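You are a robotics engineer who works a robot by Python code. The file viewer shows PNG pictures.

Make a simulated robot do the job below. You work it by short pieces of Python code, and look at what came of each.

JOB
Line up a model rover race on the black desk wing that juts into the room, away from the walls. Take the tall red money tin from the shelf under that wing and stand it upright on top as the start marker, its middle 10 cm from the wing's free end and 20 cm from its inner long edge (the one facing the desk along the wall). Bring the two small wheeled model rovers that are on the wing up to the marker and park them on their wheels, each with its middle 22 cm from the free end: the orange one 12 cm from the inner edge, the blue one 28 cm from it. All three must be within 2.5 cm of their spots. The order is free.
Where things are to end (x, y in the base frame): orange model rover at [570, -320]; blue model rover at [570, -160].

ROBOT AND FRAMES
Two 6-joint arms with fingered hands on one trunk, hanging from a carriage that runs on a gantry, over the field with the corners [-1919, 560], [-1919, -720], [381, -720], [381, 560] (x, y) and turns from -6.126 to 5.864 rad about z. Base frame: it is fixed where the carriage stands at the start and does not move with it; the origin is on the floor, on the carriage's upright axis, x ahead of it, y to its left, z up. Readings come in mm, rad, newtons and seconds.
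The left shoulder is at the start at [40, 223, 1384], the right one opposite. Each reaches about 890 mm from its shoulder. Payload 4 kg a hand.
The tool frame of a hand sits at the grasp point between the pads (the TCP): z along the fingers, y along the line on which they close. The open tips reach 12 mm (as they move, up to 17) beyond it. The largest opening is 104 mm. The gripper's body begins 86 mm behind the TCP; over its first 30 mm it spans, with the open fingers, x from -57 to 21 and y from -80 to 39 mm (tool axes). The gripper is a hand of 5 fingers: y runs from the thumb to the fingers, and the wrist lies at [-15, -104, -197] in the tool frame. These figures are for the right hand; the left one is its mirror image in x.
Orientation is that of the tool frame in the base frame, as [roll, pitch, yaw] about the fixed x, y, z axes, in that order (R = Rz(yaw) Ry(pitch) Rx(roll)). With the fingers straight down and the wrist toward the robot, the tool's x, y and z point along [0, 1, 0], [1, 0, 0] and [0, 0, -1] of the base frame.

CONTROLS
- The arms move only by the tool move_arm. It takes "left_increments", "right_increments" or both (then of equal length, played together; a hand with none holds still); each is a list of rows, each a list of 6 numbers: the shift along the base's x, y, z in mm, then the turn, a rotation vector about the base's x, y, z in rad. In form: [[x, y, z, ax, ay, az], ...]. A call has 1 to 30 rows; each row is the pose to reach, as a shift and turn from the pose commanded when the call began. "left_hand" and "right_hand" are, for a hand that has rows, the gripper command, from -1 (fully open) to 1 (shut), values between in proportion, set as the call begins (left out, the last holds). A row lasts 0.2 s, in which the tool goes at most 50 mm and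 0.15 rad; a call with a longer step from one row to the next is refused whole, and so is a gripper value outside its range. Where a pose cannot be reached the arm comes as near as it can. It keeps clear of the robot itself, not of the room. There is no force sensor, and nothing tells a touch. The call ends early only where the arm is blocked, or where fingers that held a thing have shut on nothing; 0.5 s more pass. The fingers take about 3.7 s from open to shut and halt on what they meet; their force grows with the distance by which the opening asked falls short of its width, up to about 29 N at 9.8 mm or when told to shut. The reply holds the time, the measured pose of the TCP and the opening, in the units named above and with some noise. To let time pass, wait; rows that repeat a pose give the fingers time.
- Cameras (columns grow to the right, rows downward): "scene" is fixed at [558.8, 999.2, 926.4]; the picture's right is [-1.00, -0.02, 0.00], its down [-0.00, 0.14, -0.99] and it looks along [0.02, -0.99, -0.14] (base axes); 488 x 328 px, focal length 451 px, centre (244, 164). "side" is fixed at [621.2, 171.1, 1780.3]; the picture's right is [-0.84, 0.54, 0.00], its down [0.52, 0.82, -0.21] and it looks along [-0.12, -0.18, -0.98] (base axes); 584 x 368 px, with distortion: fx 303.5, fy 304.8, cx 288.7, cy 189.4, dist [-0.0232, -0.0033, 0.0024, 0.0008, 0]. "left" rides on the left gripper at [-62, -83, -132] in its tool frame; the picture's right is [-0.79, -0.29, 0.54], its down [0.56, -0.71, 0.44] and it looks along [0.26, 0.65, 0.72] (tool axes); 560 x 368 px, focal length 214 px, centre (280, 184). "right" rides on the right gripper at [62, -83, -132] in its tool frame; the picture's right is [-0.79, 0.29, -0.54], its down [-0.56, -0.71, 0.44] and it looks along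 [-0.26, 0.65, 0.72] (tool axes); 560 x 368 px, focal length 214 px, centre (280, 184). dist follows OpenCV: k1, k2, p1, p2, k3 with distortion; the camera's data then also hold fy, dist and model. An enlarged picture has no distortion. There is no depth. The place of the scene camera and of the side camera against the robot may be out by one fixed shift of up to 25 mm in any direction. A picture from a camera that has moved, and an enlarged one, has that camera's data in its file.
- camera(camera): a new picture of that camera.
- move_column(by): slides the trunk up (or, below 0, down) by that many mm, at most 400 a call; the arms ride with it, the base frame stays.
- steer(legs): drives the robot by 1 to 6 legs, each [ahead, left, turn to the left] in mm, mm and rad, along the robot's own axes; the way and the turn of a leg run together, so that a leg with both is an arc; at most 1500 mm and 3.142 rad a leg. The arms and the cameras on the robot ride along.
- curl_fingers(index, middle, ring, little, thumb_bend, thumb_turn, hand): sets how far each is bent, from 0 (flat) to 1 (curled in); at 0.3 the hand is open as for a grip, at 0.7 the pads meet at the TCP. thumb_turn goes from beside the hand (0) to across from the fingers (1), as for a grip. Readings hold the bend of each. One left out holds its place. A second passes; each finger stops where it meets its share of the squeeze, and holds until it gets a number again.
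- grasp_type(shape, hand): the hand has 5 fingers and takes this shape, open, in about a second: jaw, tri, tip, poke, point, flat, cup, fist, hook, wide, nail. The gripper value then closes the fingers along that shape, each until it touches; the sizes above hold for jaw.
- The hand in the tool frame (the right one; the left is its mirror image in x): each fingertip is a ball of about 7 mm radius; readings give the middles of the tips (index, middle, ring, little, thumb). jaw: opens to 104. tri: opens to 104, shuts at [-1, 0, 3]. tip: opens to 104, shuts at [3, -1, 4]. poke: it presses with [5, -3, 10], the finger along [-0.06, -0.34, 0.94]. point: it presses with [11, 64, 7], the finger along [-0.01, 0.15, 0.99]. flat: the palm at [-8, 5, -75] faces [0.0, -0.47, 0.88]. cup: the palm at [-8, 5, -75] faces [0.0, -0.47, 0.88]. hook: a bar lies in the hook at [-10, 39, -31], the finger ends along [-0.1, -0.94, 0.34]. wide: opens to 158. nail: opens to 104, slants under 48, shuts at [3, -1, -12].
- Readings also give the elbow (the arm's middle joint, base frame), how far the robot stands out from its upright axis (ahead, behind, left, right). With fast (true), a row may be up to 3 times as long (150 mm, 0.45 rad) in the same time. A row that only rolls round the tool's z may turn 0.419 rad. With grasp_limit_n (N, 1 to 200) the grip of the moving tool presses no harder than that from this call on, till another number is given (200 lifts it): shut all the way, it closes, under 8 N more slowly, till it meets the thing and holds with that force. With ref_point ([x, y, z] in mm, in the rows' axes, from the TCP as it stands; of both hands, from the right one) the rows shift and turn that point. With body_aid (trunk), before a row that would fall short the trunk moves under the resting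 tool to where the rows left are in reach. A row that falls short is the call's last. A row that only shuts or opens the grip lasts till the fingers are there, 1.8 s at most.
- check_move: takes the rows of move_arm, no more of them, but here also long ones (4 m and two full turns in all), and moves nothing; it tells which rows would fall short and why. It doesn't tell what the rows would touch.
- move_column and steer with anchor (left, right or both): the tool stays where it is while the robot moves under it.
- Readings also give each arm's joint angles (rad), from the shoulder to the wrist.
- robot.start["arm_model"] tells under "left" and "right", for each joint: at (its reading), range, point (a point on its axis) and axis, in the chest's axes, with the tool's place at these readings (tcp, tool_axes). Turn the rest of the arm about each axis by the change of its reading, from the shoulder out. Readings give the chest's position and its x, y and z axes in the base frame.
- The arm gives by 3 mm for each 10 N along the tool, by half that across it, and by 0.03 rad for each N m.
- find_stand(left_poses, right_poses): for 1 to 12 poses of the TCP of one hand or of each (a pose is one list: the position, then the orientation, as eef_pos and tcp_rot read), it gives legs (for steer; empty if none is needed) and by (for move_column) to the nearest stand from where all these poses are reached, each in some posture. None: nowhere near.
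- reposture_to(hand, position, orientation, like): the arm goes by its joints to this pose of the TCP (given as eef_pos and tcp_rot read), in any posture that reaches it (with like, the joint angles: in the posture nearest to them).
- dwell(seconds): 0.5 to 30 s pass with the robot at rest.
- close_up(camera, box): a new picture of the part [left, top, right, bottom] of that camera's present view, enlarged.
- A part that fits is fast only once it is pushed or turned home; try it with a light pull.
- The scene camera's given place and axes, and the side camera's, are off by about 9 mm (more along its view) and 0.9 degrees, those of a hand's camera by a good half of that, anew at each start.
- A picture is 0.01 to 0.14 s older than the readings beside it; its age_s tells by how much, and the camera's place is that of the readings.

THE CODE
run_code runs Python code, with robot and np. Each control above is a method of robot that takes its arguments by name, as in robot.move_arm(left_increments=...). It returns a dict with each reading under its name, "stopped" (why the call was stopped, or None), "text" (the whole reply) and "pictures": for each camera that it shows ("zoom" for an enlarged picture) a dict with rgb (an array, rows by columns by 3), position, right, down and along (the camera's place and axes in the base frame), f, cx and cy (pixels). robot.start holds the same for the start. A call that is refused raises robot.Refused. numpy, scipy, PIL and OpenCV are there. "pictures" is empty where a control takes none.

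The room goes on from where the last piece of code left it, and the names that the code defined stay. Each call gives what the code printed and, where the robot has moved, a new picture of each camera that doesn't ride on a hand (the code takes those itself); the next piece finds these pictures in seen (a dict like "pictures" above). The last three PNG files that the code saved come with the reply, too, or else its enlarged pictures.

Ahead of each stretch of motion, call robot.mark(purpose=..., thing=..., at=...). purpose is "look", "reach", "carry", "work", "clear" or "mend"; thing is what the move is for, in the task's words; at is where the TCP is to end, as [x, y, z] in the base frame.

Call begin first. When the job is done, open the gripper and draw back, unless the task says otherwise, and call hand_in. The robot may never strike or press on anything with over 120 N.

Request:
begin()

```text
The code runs in /workdir/runs/start0.
clock: 0.0
left_eef_pos: [593.0, 425.3, 988.3]
left_tcp_rot: [-3.142, -0.001, 1.572]
left_gripper_width: 103.5
left_shape: jaw
left_bend: [0.3, 0.3, 0.3, 0.3, 0.3, 0.98]
left_fingertips: [[-11.4, 58.5, 3.2], [9.7, 59.4, 3.7], [30.8, 58.9, 0.5], [55.2, 54.8, -18.5], [0.5, -59.2, 1.9]]
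left_joint angles: [0.396, 0.408, 0.0, 1.524, 0.412, -1.279, -0.019]
left_elbow: [189.6, 359.0, 1103.0]
right_eef_pos: [392.2, -435.8, 987.3]
right_tcp_rot: [3.14, 0.001, 1.57]
right_gripper_width: 103.7
right_shape: jaw
right_bend: [0.3, 0.3, 0.3, 0.3, 0.3, 0.98]
right_fingertips: [[10.9, 58.1, 2.5], [-10.5, 59.4, 4.4], [-31.4, 58.3, 0.8], [-55.2, 54.8, -18.3], [-0.1, -58.9, 1.7]]
right_joint angles: [-0.737, 1.389, 0.0, 2.138, 0.321, -0.625, 1.124]
right_elbow: [21.1, -560.1, 1317.7]
trunk travel left (down, up): [-797.0, 3.0]
robot x, y, heading: [-4.2, -1.8, -0.005]
stands out: [668.0, 94.0, 487.0, 635.0]
chest position: [0.2, -0.8, 1383.8]
chest axes: [[1.0, 0.0, 0.0], [0.0, 1.0, 0.0], [0.0, 0.0, 1.0]]
at 0 s; pictures: scene, side
```

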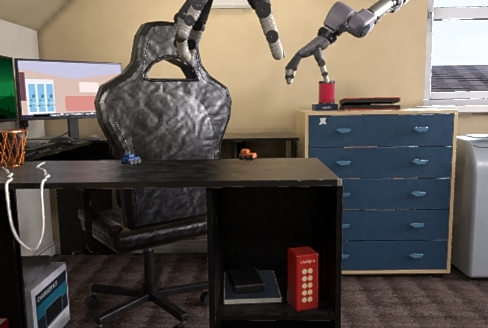

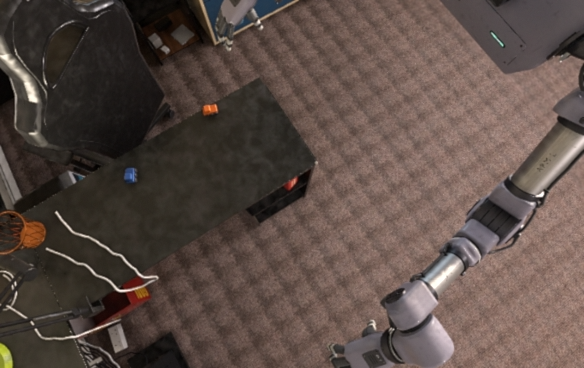

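```python
from PIL import Image
import json
print(robot.start.keys())
for k,v in robot.start['pictures'].items():
    print(k,{a:b for a,b in v.items() if a!='rgb'})
print(robot.start['arm_model'])
def save(p,name,scale=1):
    im=Image.fromarray(np.asarray(p['rgb']).astype(np.uint8))
    if scale!=1: im=im.resize((int(im.width*scale),int(im.height*scale)),Image.LANCZOS)
    im.save(name)
z1=robot.close_up(camera='scene',box=[180,130,380,328])
z2=robot.close_up(camera='side',box=[100,60,340,240])
save(z1['pictures']['zoom'],'z1.png'); save(z2['pictures']['zoom'],'z2.png')
print(z1['text'])
for z in (z1,z2): print({a:(b if a!='rgb' else b.shape) for a,b in z['pictures']['zoom'].items()})
```

```text
dict_keys(['stopped', 'text', 'clock', 'left_eef_pos', 'left_tcp_rot', 'left_gripper_width', 'left_shape', 'left_bend', 'left_fingertips', 'left_joint angles', 'left_elbow', 'right_eef_pos', 'right_tcp_rot', 'right_gripper_width', 'right_shape', 'right_bend', 'right_fingertips', 'right_joint angles', 'right_elbow', 'trunk travel left (down, up)', 'robot x, y, heading', 'stands out', 'chest position', 'chest axes', 'pictures', 'arm_model'])
scene {'position': array([558.8, 999.2, 926.4]), 'right': array([-0.9997, -0.0242,  0.    ]), 'down': array([-0.0033,  0.1363, -0.9907]), 'along': array([ 0.024 , -0.9904, -0.1363]), 'f': 450.6, 'cx': 244.0, 'cy': 164.0, 'age_s': 0.119}
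right {'position': array([ 310.5, -375.3, 1121.3]), 'right': array([ 0.2876, -0.7888,  0.5432]), 'down': array([-0.7055, -0.558 , -0.4368]), 'along': array([ 0.6477, -0.2576, -0.717 ]), 'f': 213.5, 'cx': 280.0, 'cy': 184.0, 'age_s': 0.112}
left {'position': array([ 510.5,  363.4, 1118.7]), 'right': array([-0.2888, -0.7889, -0.5424]), 'down': array([-0.706 ,  0.5582, -0.4359]), 'along': array([ 0.6467,  0.257 , -0.7182]), 'f': 213.5, 'cx': 280.0, 'cy': 184.0, 'age_s': 0.113}
side {'position': array([ 621.2,  171.1, 1780.3]), 'right': array([-0.8438,  0.5367,  0.    ]), 'down': array([ 0.5242,  0.8241, -0.2148]), 'along': array([-0.1153, -0.1813, -0.9766]), 'f': 303.5, 'cx': 288.7, 'cy': 189.4, 'fy': 304.8, 'dist': array([-0.0232, -0.0033,  0.0024,  0.0008,  0.    ]), 'model': 'radial', 'age_s': 0.11}
{'left': {'at': [0.39654, 0.40771, 0.0, 1.5242, 0.41277, -1.2788, -0.0192], 'range': [[-1.15192, 2.96706], [-0.40143, 2.56563], [0.0, 0.0], [0.03491, 2.51327], [-2.86234, 2.86234], [-2.00713, 2.00713], [-3.00197, 3.00197]], 'point': [[40.0, 152.4, 0.0], [40.0, 223.0, 0.0], [76.6, 263.9, -87.4], [189.9, 359.4, -279.7], [292.1, 373.2, -271.6], [488.1, 439.7, -199.6], [521.2, 439.7, -243.5]], 'axis': [[0.0, -1.0, 0.0], [0.9224, 0.0, 0.3862], [0.0, 0.0, 0.0], [0.1531, -0.918, -0.3657], [-0.9379, -0.0184, -0.3464], [0.0154, -0.9998, 0.0115], [-0.6018, -0.0001, 0.7986]], 'slides': [False, False, False, False, False, False, False], 'tcp': [592.5, 424.7, -396.8], 'tool_axes': [[-0.0001, 1.0, 0.0], [1.0, 0.0001, 0.0], [0.0, 0.0, -1.0]]}, 'right': {'at': [-0.7367, 1.38981, 0.0, 2.13716, 0.32027, -0.62518, 1.12382], 'range': [[-1.15192, 2.96706], [-0.40143, 2.56563], [0.0, 0.0], [0.03491, 2.51327], [-2.86234, 2.86234], [-2.00713, 2.00713], [-3.00197, 3.00197]], 'point': [[40.0, -152.3,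 0.0], [40.0, -223.0, 0.0], [27.5, -324.5, -13.7], [20.8, -561.5, -66.2], [97.9, -534.5, -129.5], [287.9, -450.6, -199.6], [321.0, -450.6, -243.5]], 'axis': [[0.0, -1.0, 0.0], [-0.7407, 0.0, 0.6718], [0.0, 0.0, 0.0], [0.6608, -0.18, 0.7286], [0.6899, 0.5278, -0.4954], [0.7202, -0.4322, 0.5426], [0.6018, 0.0001, -0.7987]], 'slides': [False, False, False, False, False, False, False], 'tcp': [392.3, -435.6, -396.8], 'tool_axes': [[-0.0001, 1.0, 0.0], [1.0, 0.0001, -0.0001], [-0.0001, 0.0, -1.0]]}}
1.66 times; it has an f, cx and cy of its own
{'position': array([558.8, 999.2, 926.4]), 'right': array([-0.9997, -0.0242,  0.    ]), 'down': array([-0.0033,  0.1363, -0.9907]), 'along': array([ 0.024 , -0.9904, -0.1363]), 'f': 746.4, 'cx': 184.4, 'cy': 56.3, 'age_s': 0.119, 'rgb': (328, 488, 3)}
{'position': array([ 621.2,  171.1, 1780.3]), 'right': array([-0.8438,  0.5367,  0.    ]), 'down': array([ 0.5242,  0.8241, -0.2148]), 'along': array([-0.1153, -0.1813, -0.9766]), 'f': 619.7, 'cx': 435.5, 'cy': 268.7, 'age_s': 0.11, 'rgb': (372, 584, 3)}
at 0 s; pictures: z1.png, z2.png
```

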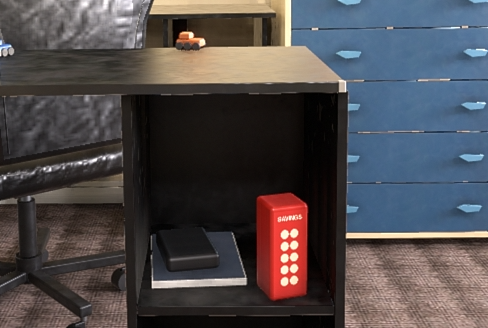

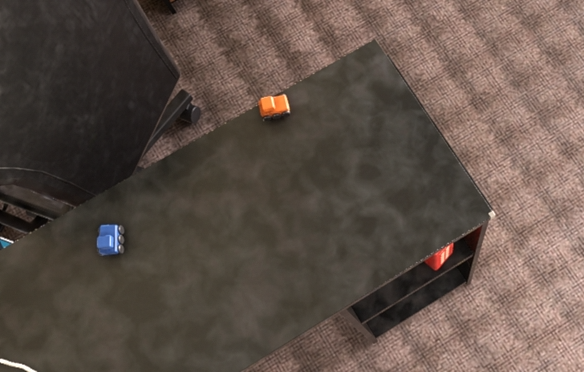

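```python
S=robot.start['pictures']
save(S['left'],'l.png',2); save(S['right'],'r.png',2); save(S['scene'],'s.png',2.5)
```

```text
at 0 s; pictures: l.png, r.png, s.png
```

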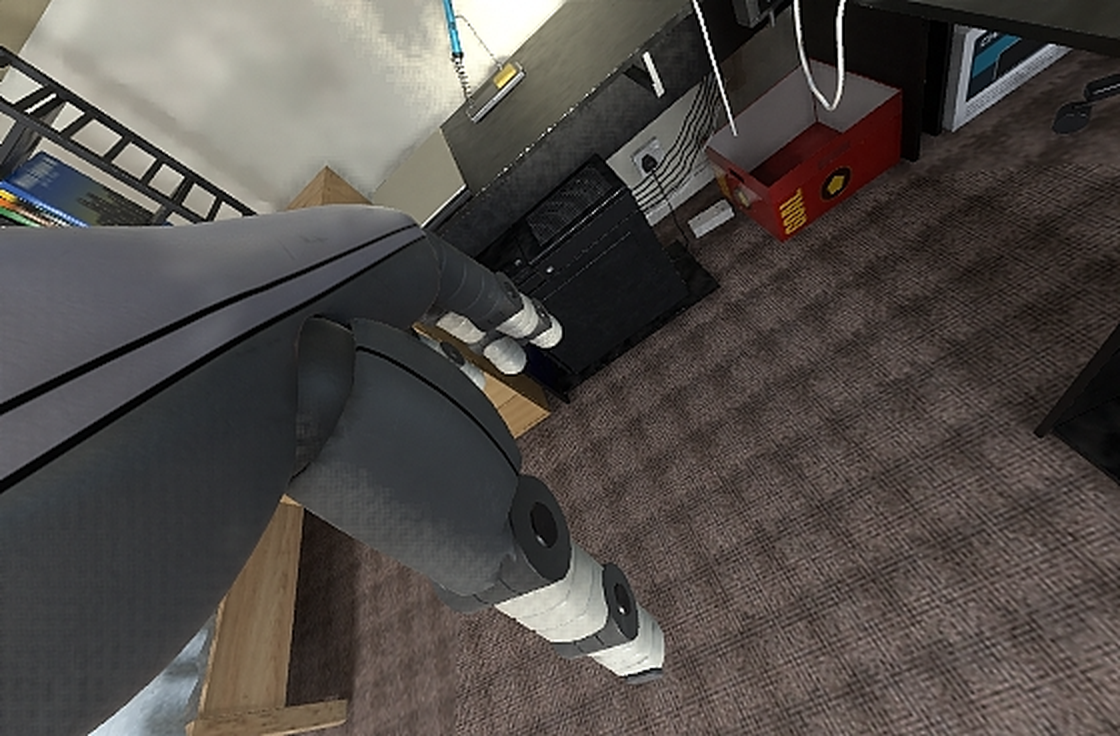

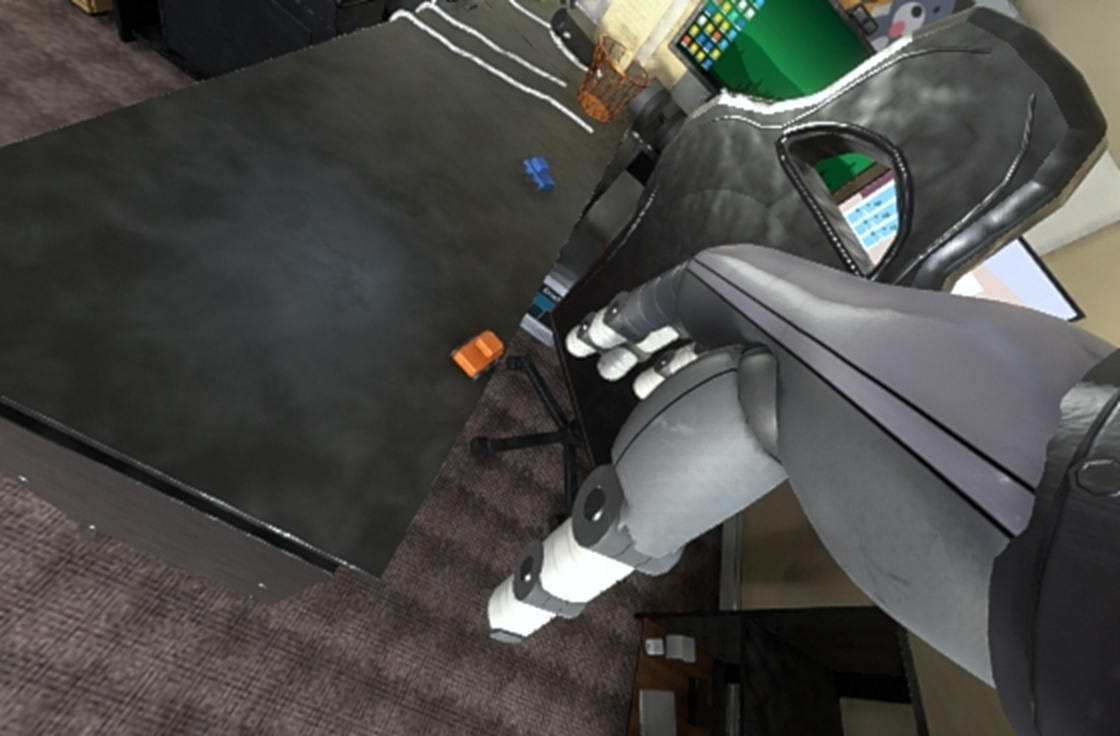

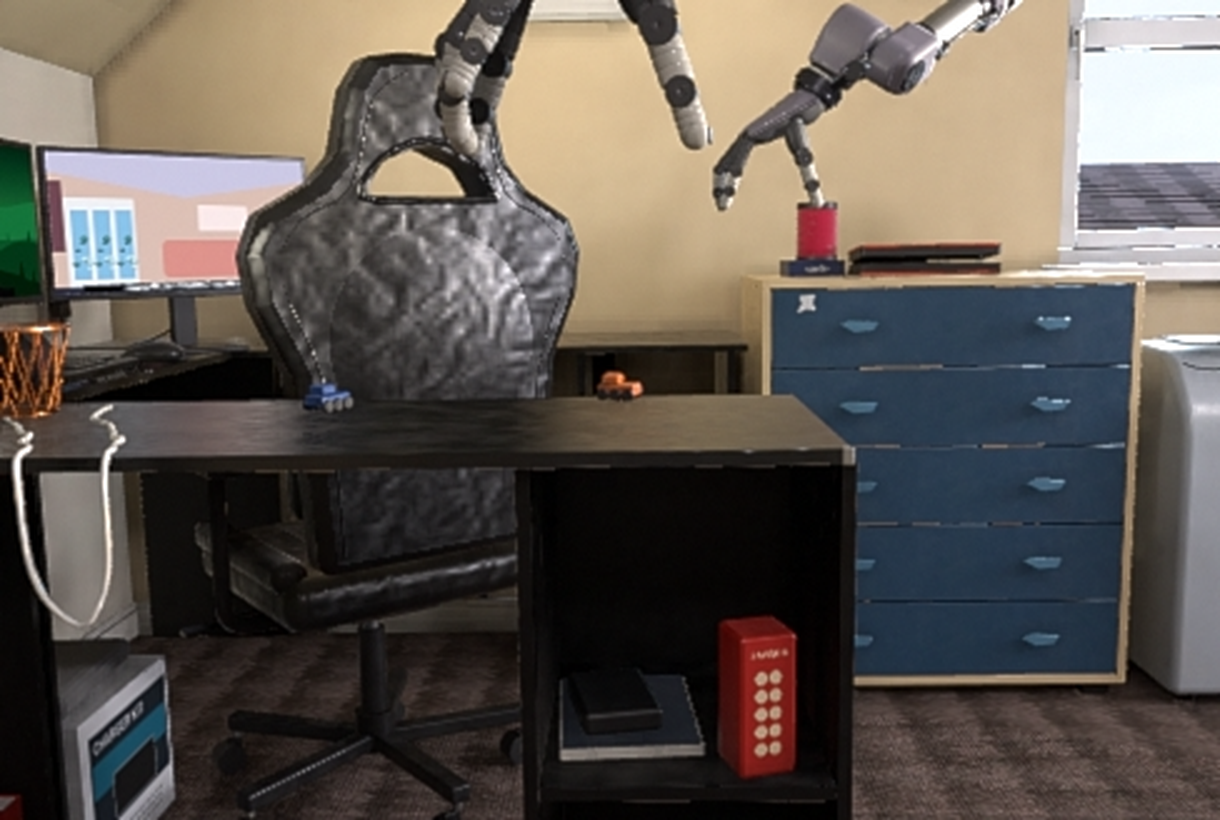

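```python
import cv2
def ray(p,u,v):
    if 'dist' in p:
        K=np.array([[p['f'],0,p['cx']],[0,p['fy'],p['cy']],[0,0,1]])
        x,y=cv2.undistortPoints(np.array([[[u,v]]],float),K,np.array(p['dist']))[0,0]
    else:
        x,y=(u-p['cx'])/p['f'],(v-p['cy'])/p['f']
    d=np.array(p['along'])+x*np.array(p['right'])+y*np.array(p['down'])
    return np.array(p['position'],float),d/np.linalg.norm(d)
def atz(p,u,v,z,ax=2):
    o,d=ray(p,u,v); return o+d*(z-o[ax])/d[ax]
def tri(*rs):
    A=np.zeros((3,3));b=np.zeros(3)
    for o,d in rs:
        M=np.eye(3)-np.outer(d,d);A+=M;b+=M@o
    x=np.linalg.solve(A,b)
    return x,[round(float(np.linalg.norm(np.cross(x-o,d))),1) for o,d in rs]
def proj(p,X):
    d=np.array(X,float)-p['position']
    x,y,z=d@p['right'],d@p['down'],d@p['along']
    if 'dist' in p:
        K=np.array([[p['f'],0,p['cx']],[0,p['fy'],p['cy']],[0,0,1]])
        return cv2.projectPoints(np.array([[x,y,z]]),np.zeros(3),np.zeros(3),K,np.array(p['dist']))[0][0,0]
    return np.array([p['cx']+p['f']*x/z,p['cy']+p['f']*y/z])
np.set_printoptions(precision=3,suppress=True)
def zoom(cam,box,name,scale=2):
    p=robot.close_up(camera=cam,box=box)['pictures']['zoom']; save(p,name,scale); return p
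zt=zoom('scene',[250,240,370,322],'zt.png')
zs=zoom('side',[235,150,335,230],'zs.png')
zc=zoom('side',[190,65,290,128],'zc.png')
for z in (zt,zs,zc): print(z['rgb'].shape,z['f'])
```

```text
(328, 488, 3) 1802.3
(372, 584, 3) 1416.1
(372, 584, 3) 1755.5
at 0 s; pictures: zt.png, zs.png, zc.png
```

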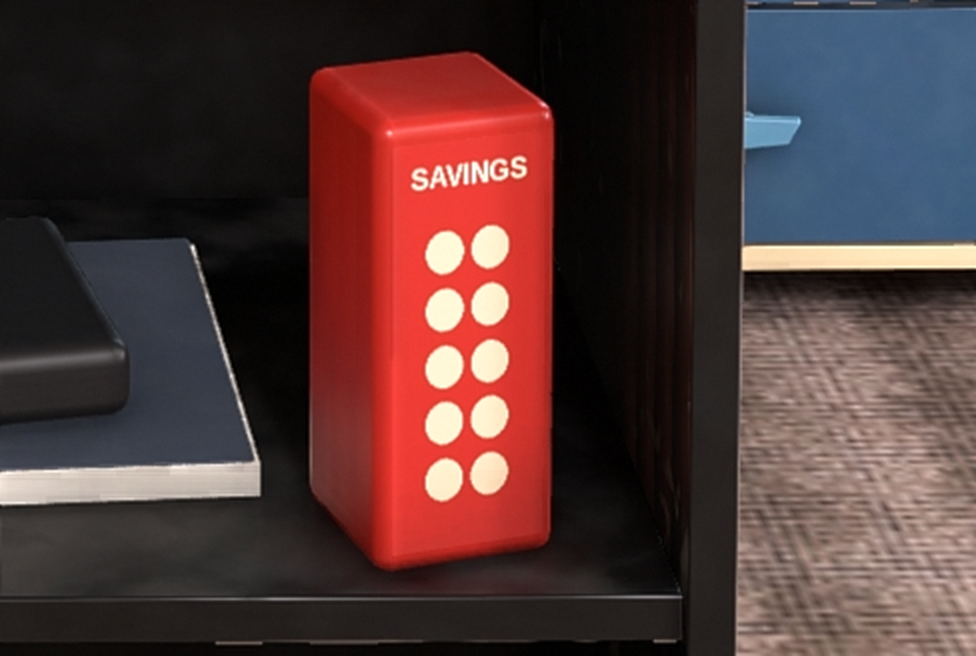

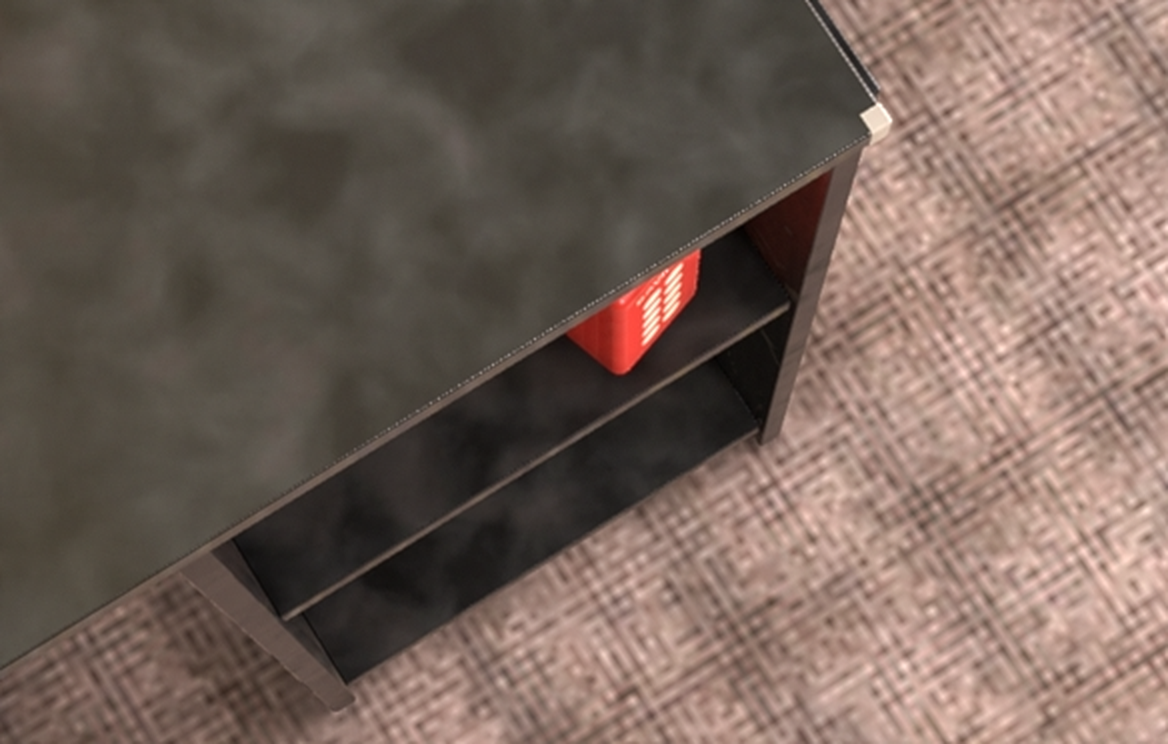

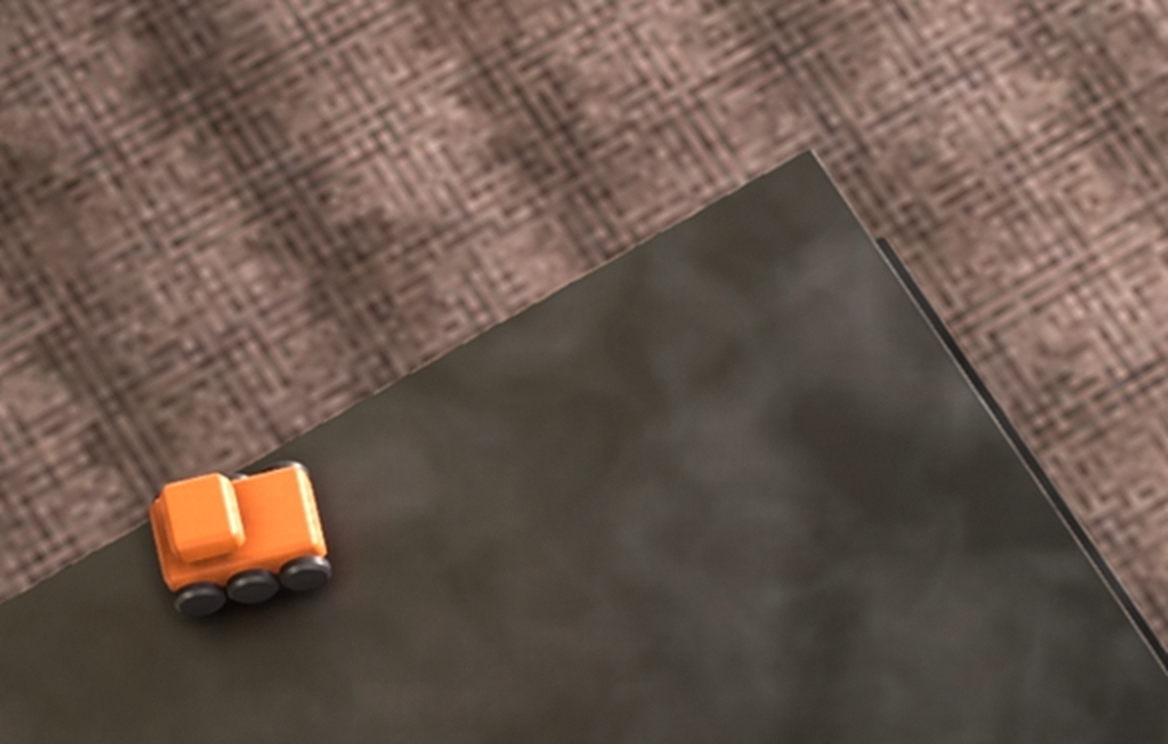

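```python
zw=zoom('scene',[230,135,350,200],'zw.png')
zb=zoom('side',[105,155,165,195],'zb.png')
zb2=zoom('scene',[100,135,170,182],'zb2.png')
```

```text
at 0 s; pictures: zw.png, zb.png, zb2.png
```

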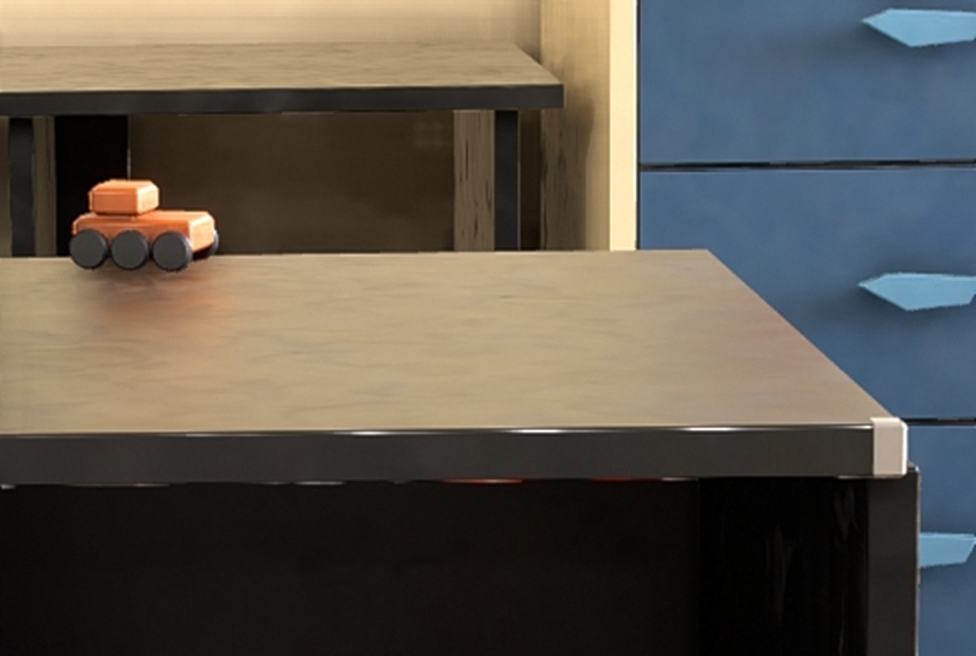

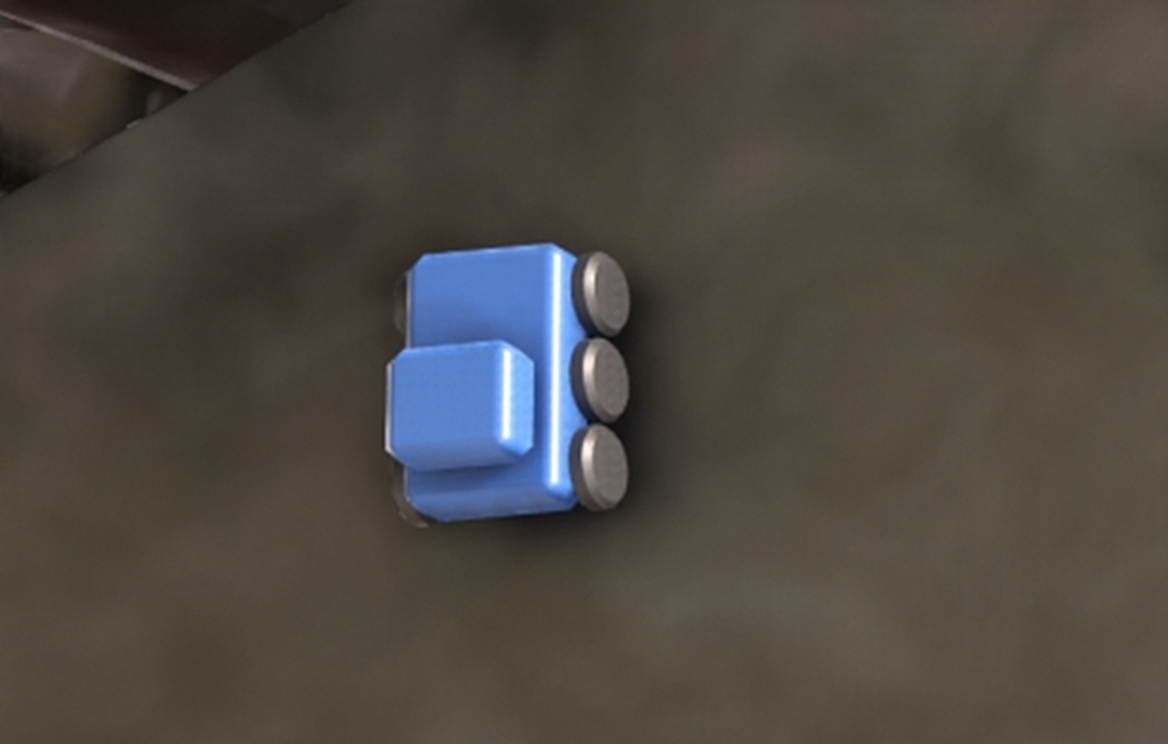

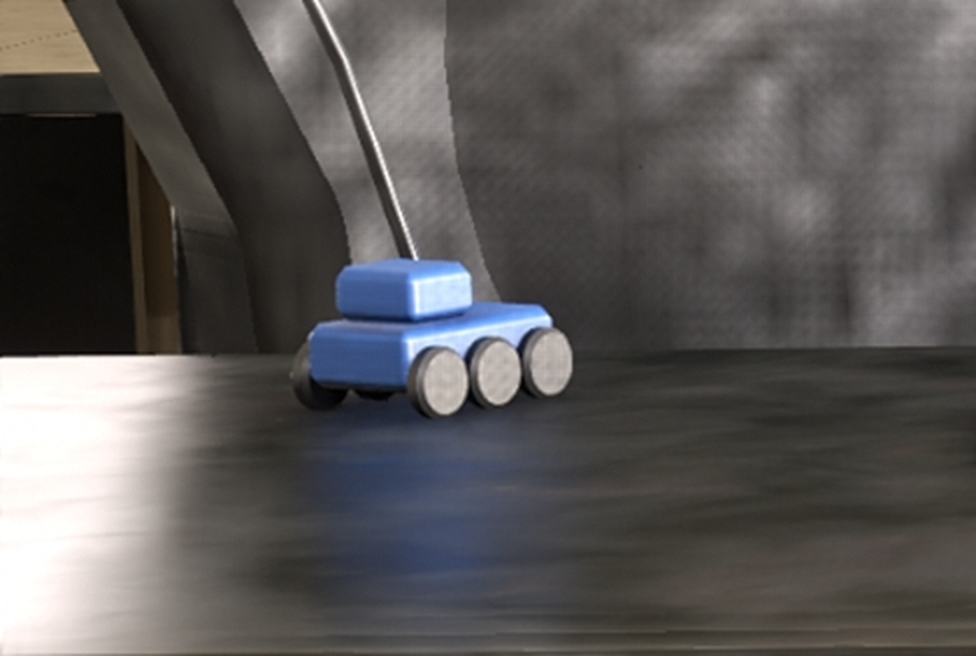

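```python
def R2(p,u,v,s=2): return ray(p,(u+0.5)/s-0.5,(v+0.5)/s-0.5)
print('inner corner',tri(R2(zw,708,250),R2(zc,811,150)), tri(R2(zw,708,250),R2(S['right'],381,577)), tri(R2(zc,811,150),R2(S['right'],381,577)))
print('outer corner',tri(R2(zw,905,420),R2(zs,891,120)))
print('orange cab',tri(R2(zw,124,183),R2(zc,196,513)),tri(R2(zw,124,183),R2(S['right'],487,345)))
print('blue cab',tri(R2(zb2,403,266),R2(zb,448,400)))
print('shelf front right',tri(R2(zt,681,596),R2(zs,788,302)))
print('tin front-left bottom',tri(R2(zt,388,571),R2(zs,623,375)))
zr1=zoom('right',[205,150,275,200],'zr1.png')
zr2=zoom('right',[235,65,305,110],'zr2.png')
zr3=zoom('right',[100,220,280,335],'zr3.png')
```

```text
inner corner (array([ 358.888, -449.408,  747.788]), [0.6, 0.6]) (array([ 364.351, -438.018,  750.2  ]), [4.5, 4.5]) (array([ 365.537, -435.219,  771.432]), [0.0, 0.0])
outer corner (array([358.374, -46.268, 748.091]), [1.9, 1.9])
orange cab (array([ 591.557, -427.457,  776.24 ]), [2.0, 2.0]) (array([ 589.178, -415.149,  777.517]), [0.2, 0.2])
blue cab (array([ 945.72 , -356.328,  769.829]), [3.1, 3.1])
shelf front right (array([364.481, -67.654, 401.235]), [4.4, 4.4])
tin front-left bottom (array([454.436, -80.465, 402.29 ]), [4.5, 4.5])
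at 0 s; pictures: zr1.png, zr2.png, zr3.png
```

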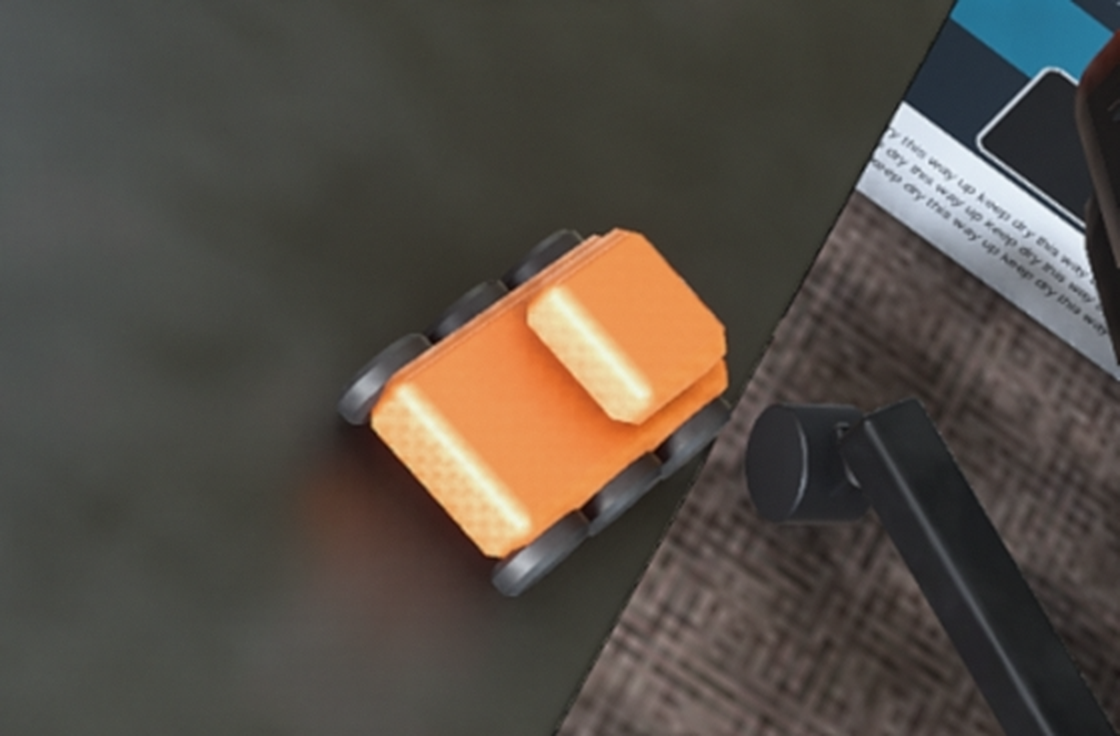

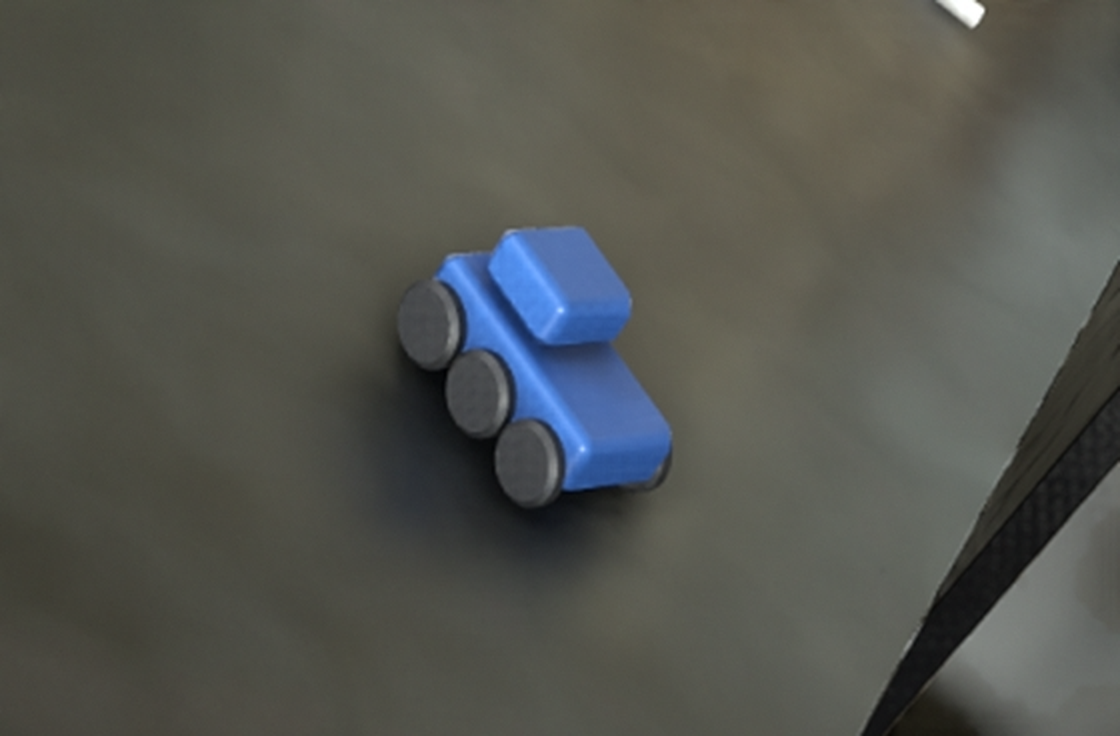

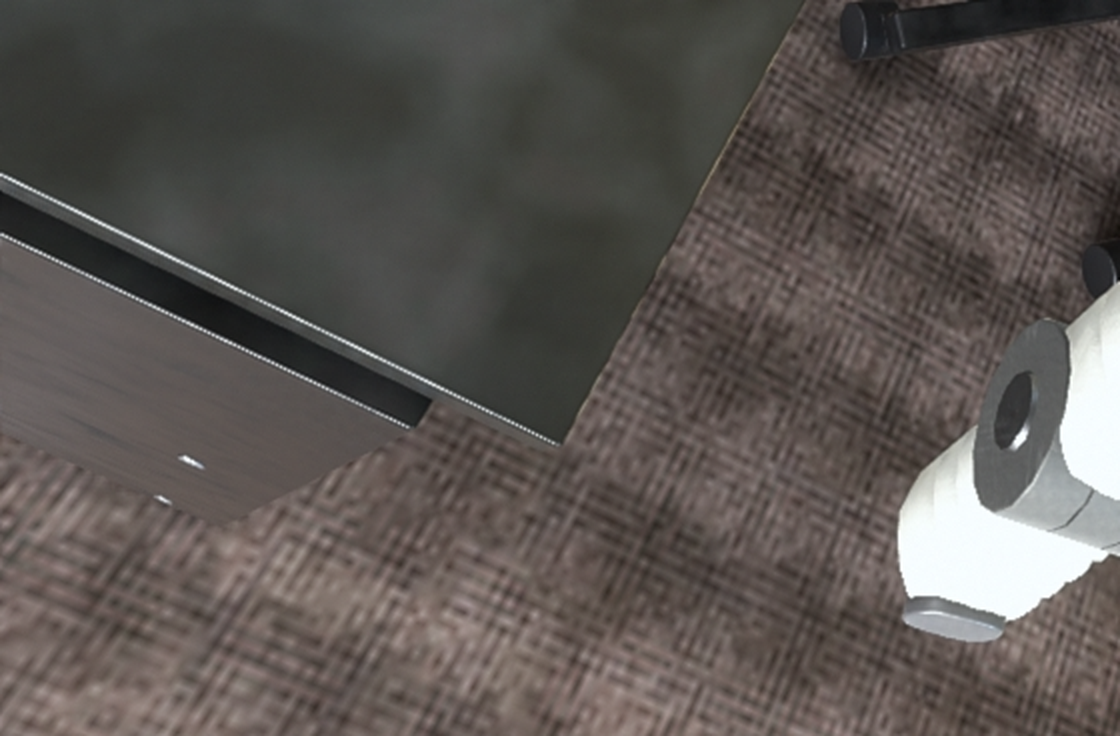

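```python
f1=zoom('scene',[275,45,340,90],'f1.png')
f2=zoom('side',[205,10,275,55],'f2.png')
f3=zoom('side',[315,310,395,368],'f3.png')
from scipy.spatial.transform import Rotation as Ro
def Rm(r): return Ro.from_euler('xyz',r).as_matrix()
def tips(st,h):
    return np.array(st[h+'_eef_pos'])+np.array(st[h+'_fingertips'])@Rm(st[h+'_tcp_rot']).T
from PIL import ImageDraw
def overlay(p,pts,name,s=2,lines=()):
    im=Image.fromarray(np.asarray(p['rgb']).astype(np.uint8)); im=im.resize((im.width*s,im.height*s),Image.LANCZOS)
    d=ImageDraw.Draw(im)
    for i,X in enumerate(pts):
        u,v=(proj(p,X)+0.5)*s-0.5
        d.ellipse([u-3,v-3,u+3,v+3],outline=(0,255,0)); d.text((u+5,v-5),str(i),fill=(0,255,0))
    for a,b in lines:
        d.line([tuple((proj(p,a)+0.5)*s-0.5),tuple((proj(p,b)+0.5)*s-0.5)],fill=(0,255,0))
    im.save(name)
overlay(f1,tips(robot.start,'right'),'f1.png');overlay(f2,tips(robot.start,'right'),'f2.png');overlay(f3,tips(robot.start,'left'),'f3.png')
print(f1['f'],f2['f'],f3['f'])
```

```text
3284.3 2423.9 1920.0
at 0 s; pictures: f1.png, f2.png, f3.png
```

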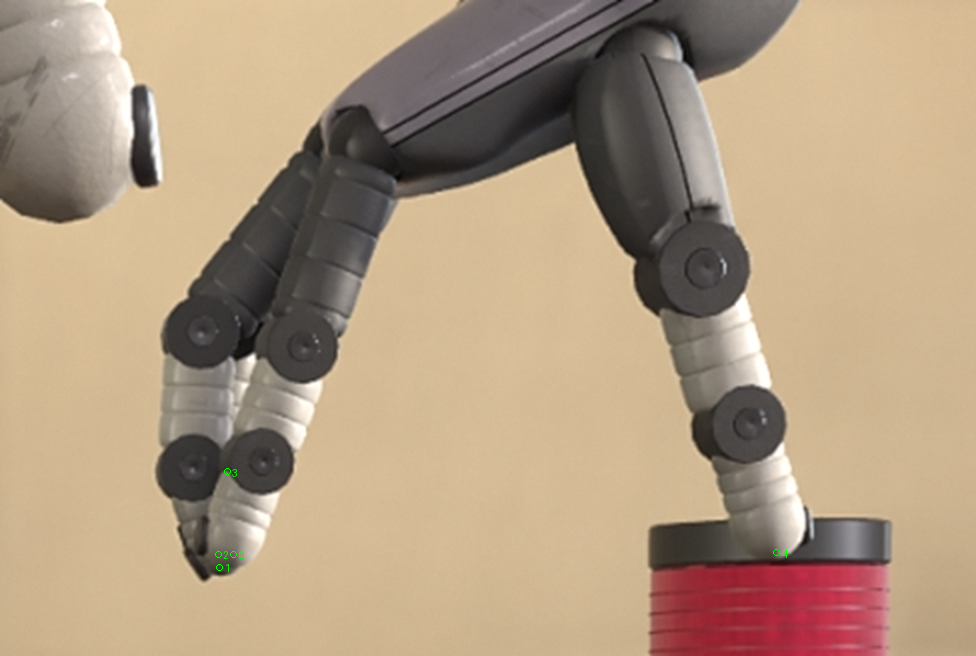

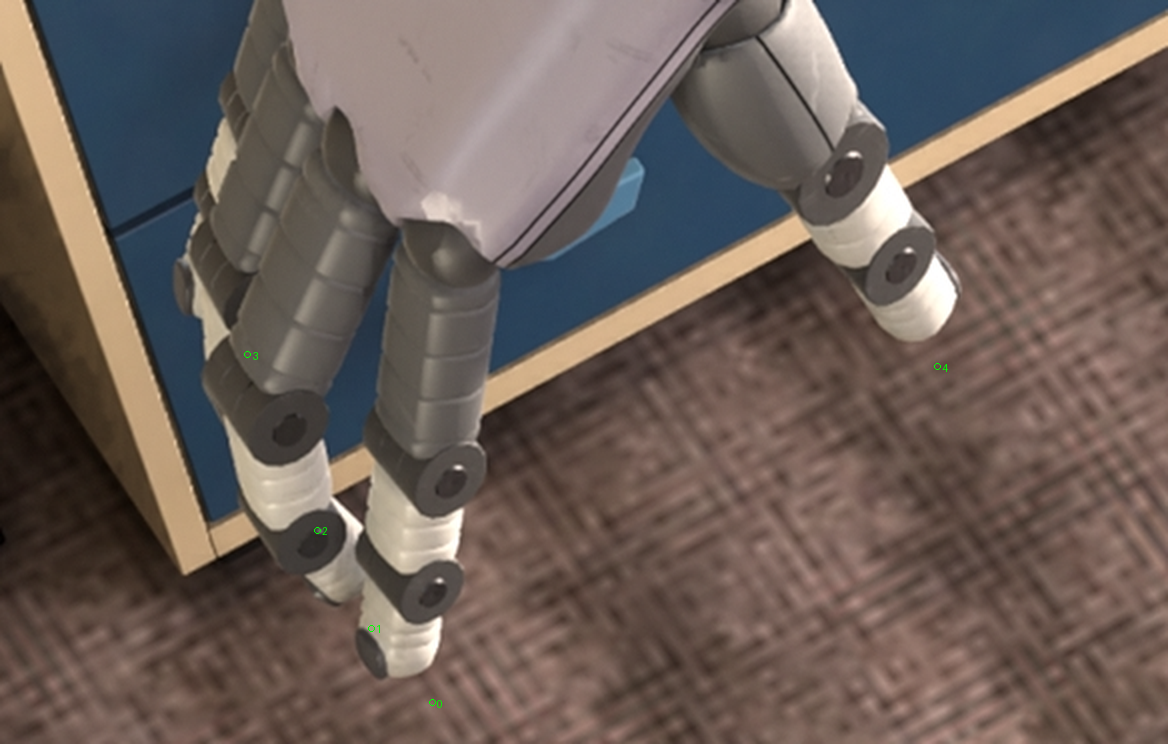

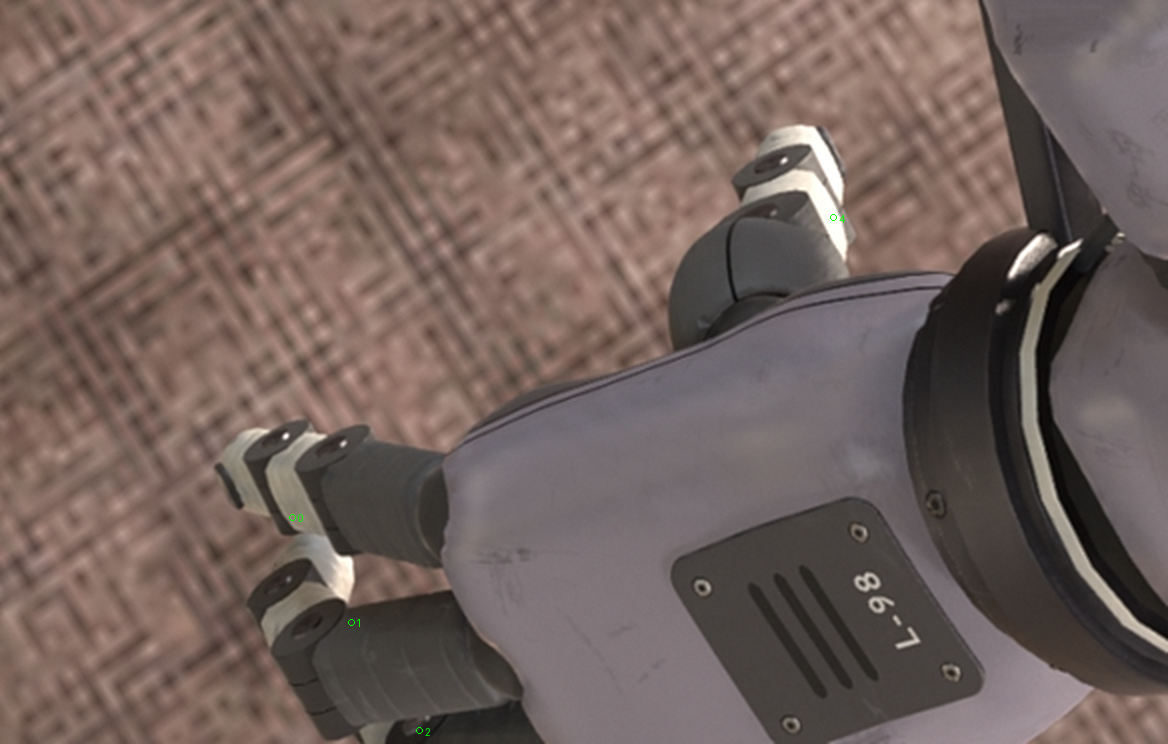

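```python
f4=zoom('scene',[165,0,295,80],'f4.png')
overlay(f4,tips(robot.start,'left'),'f4.png')
f5=zoom('right',[200,140,400,330],'f5.png');overlay(f5,tips(robot.start,'right'),'f5.png')
f6=zoom('left',[180,140,380,350],'f6.png');overlay(f6,tips(robot.start,'left'),'f6.png')
```

```text
at 0 s; pictures: f4.png, f5.png, f6.png
```

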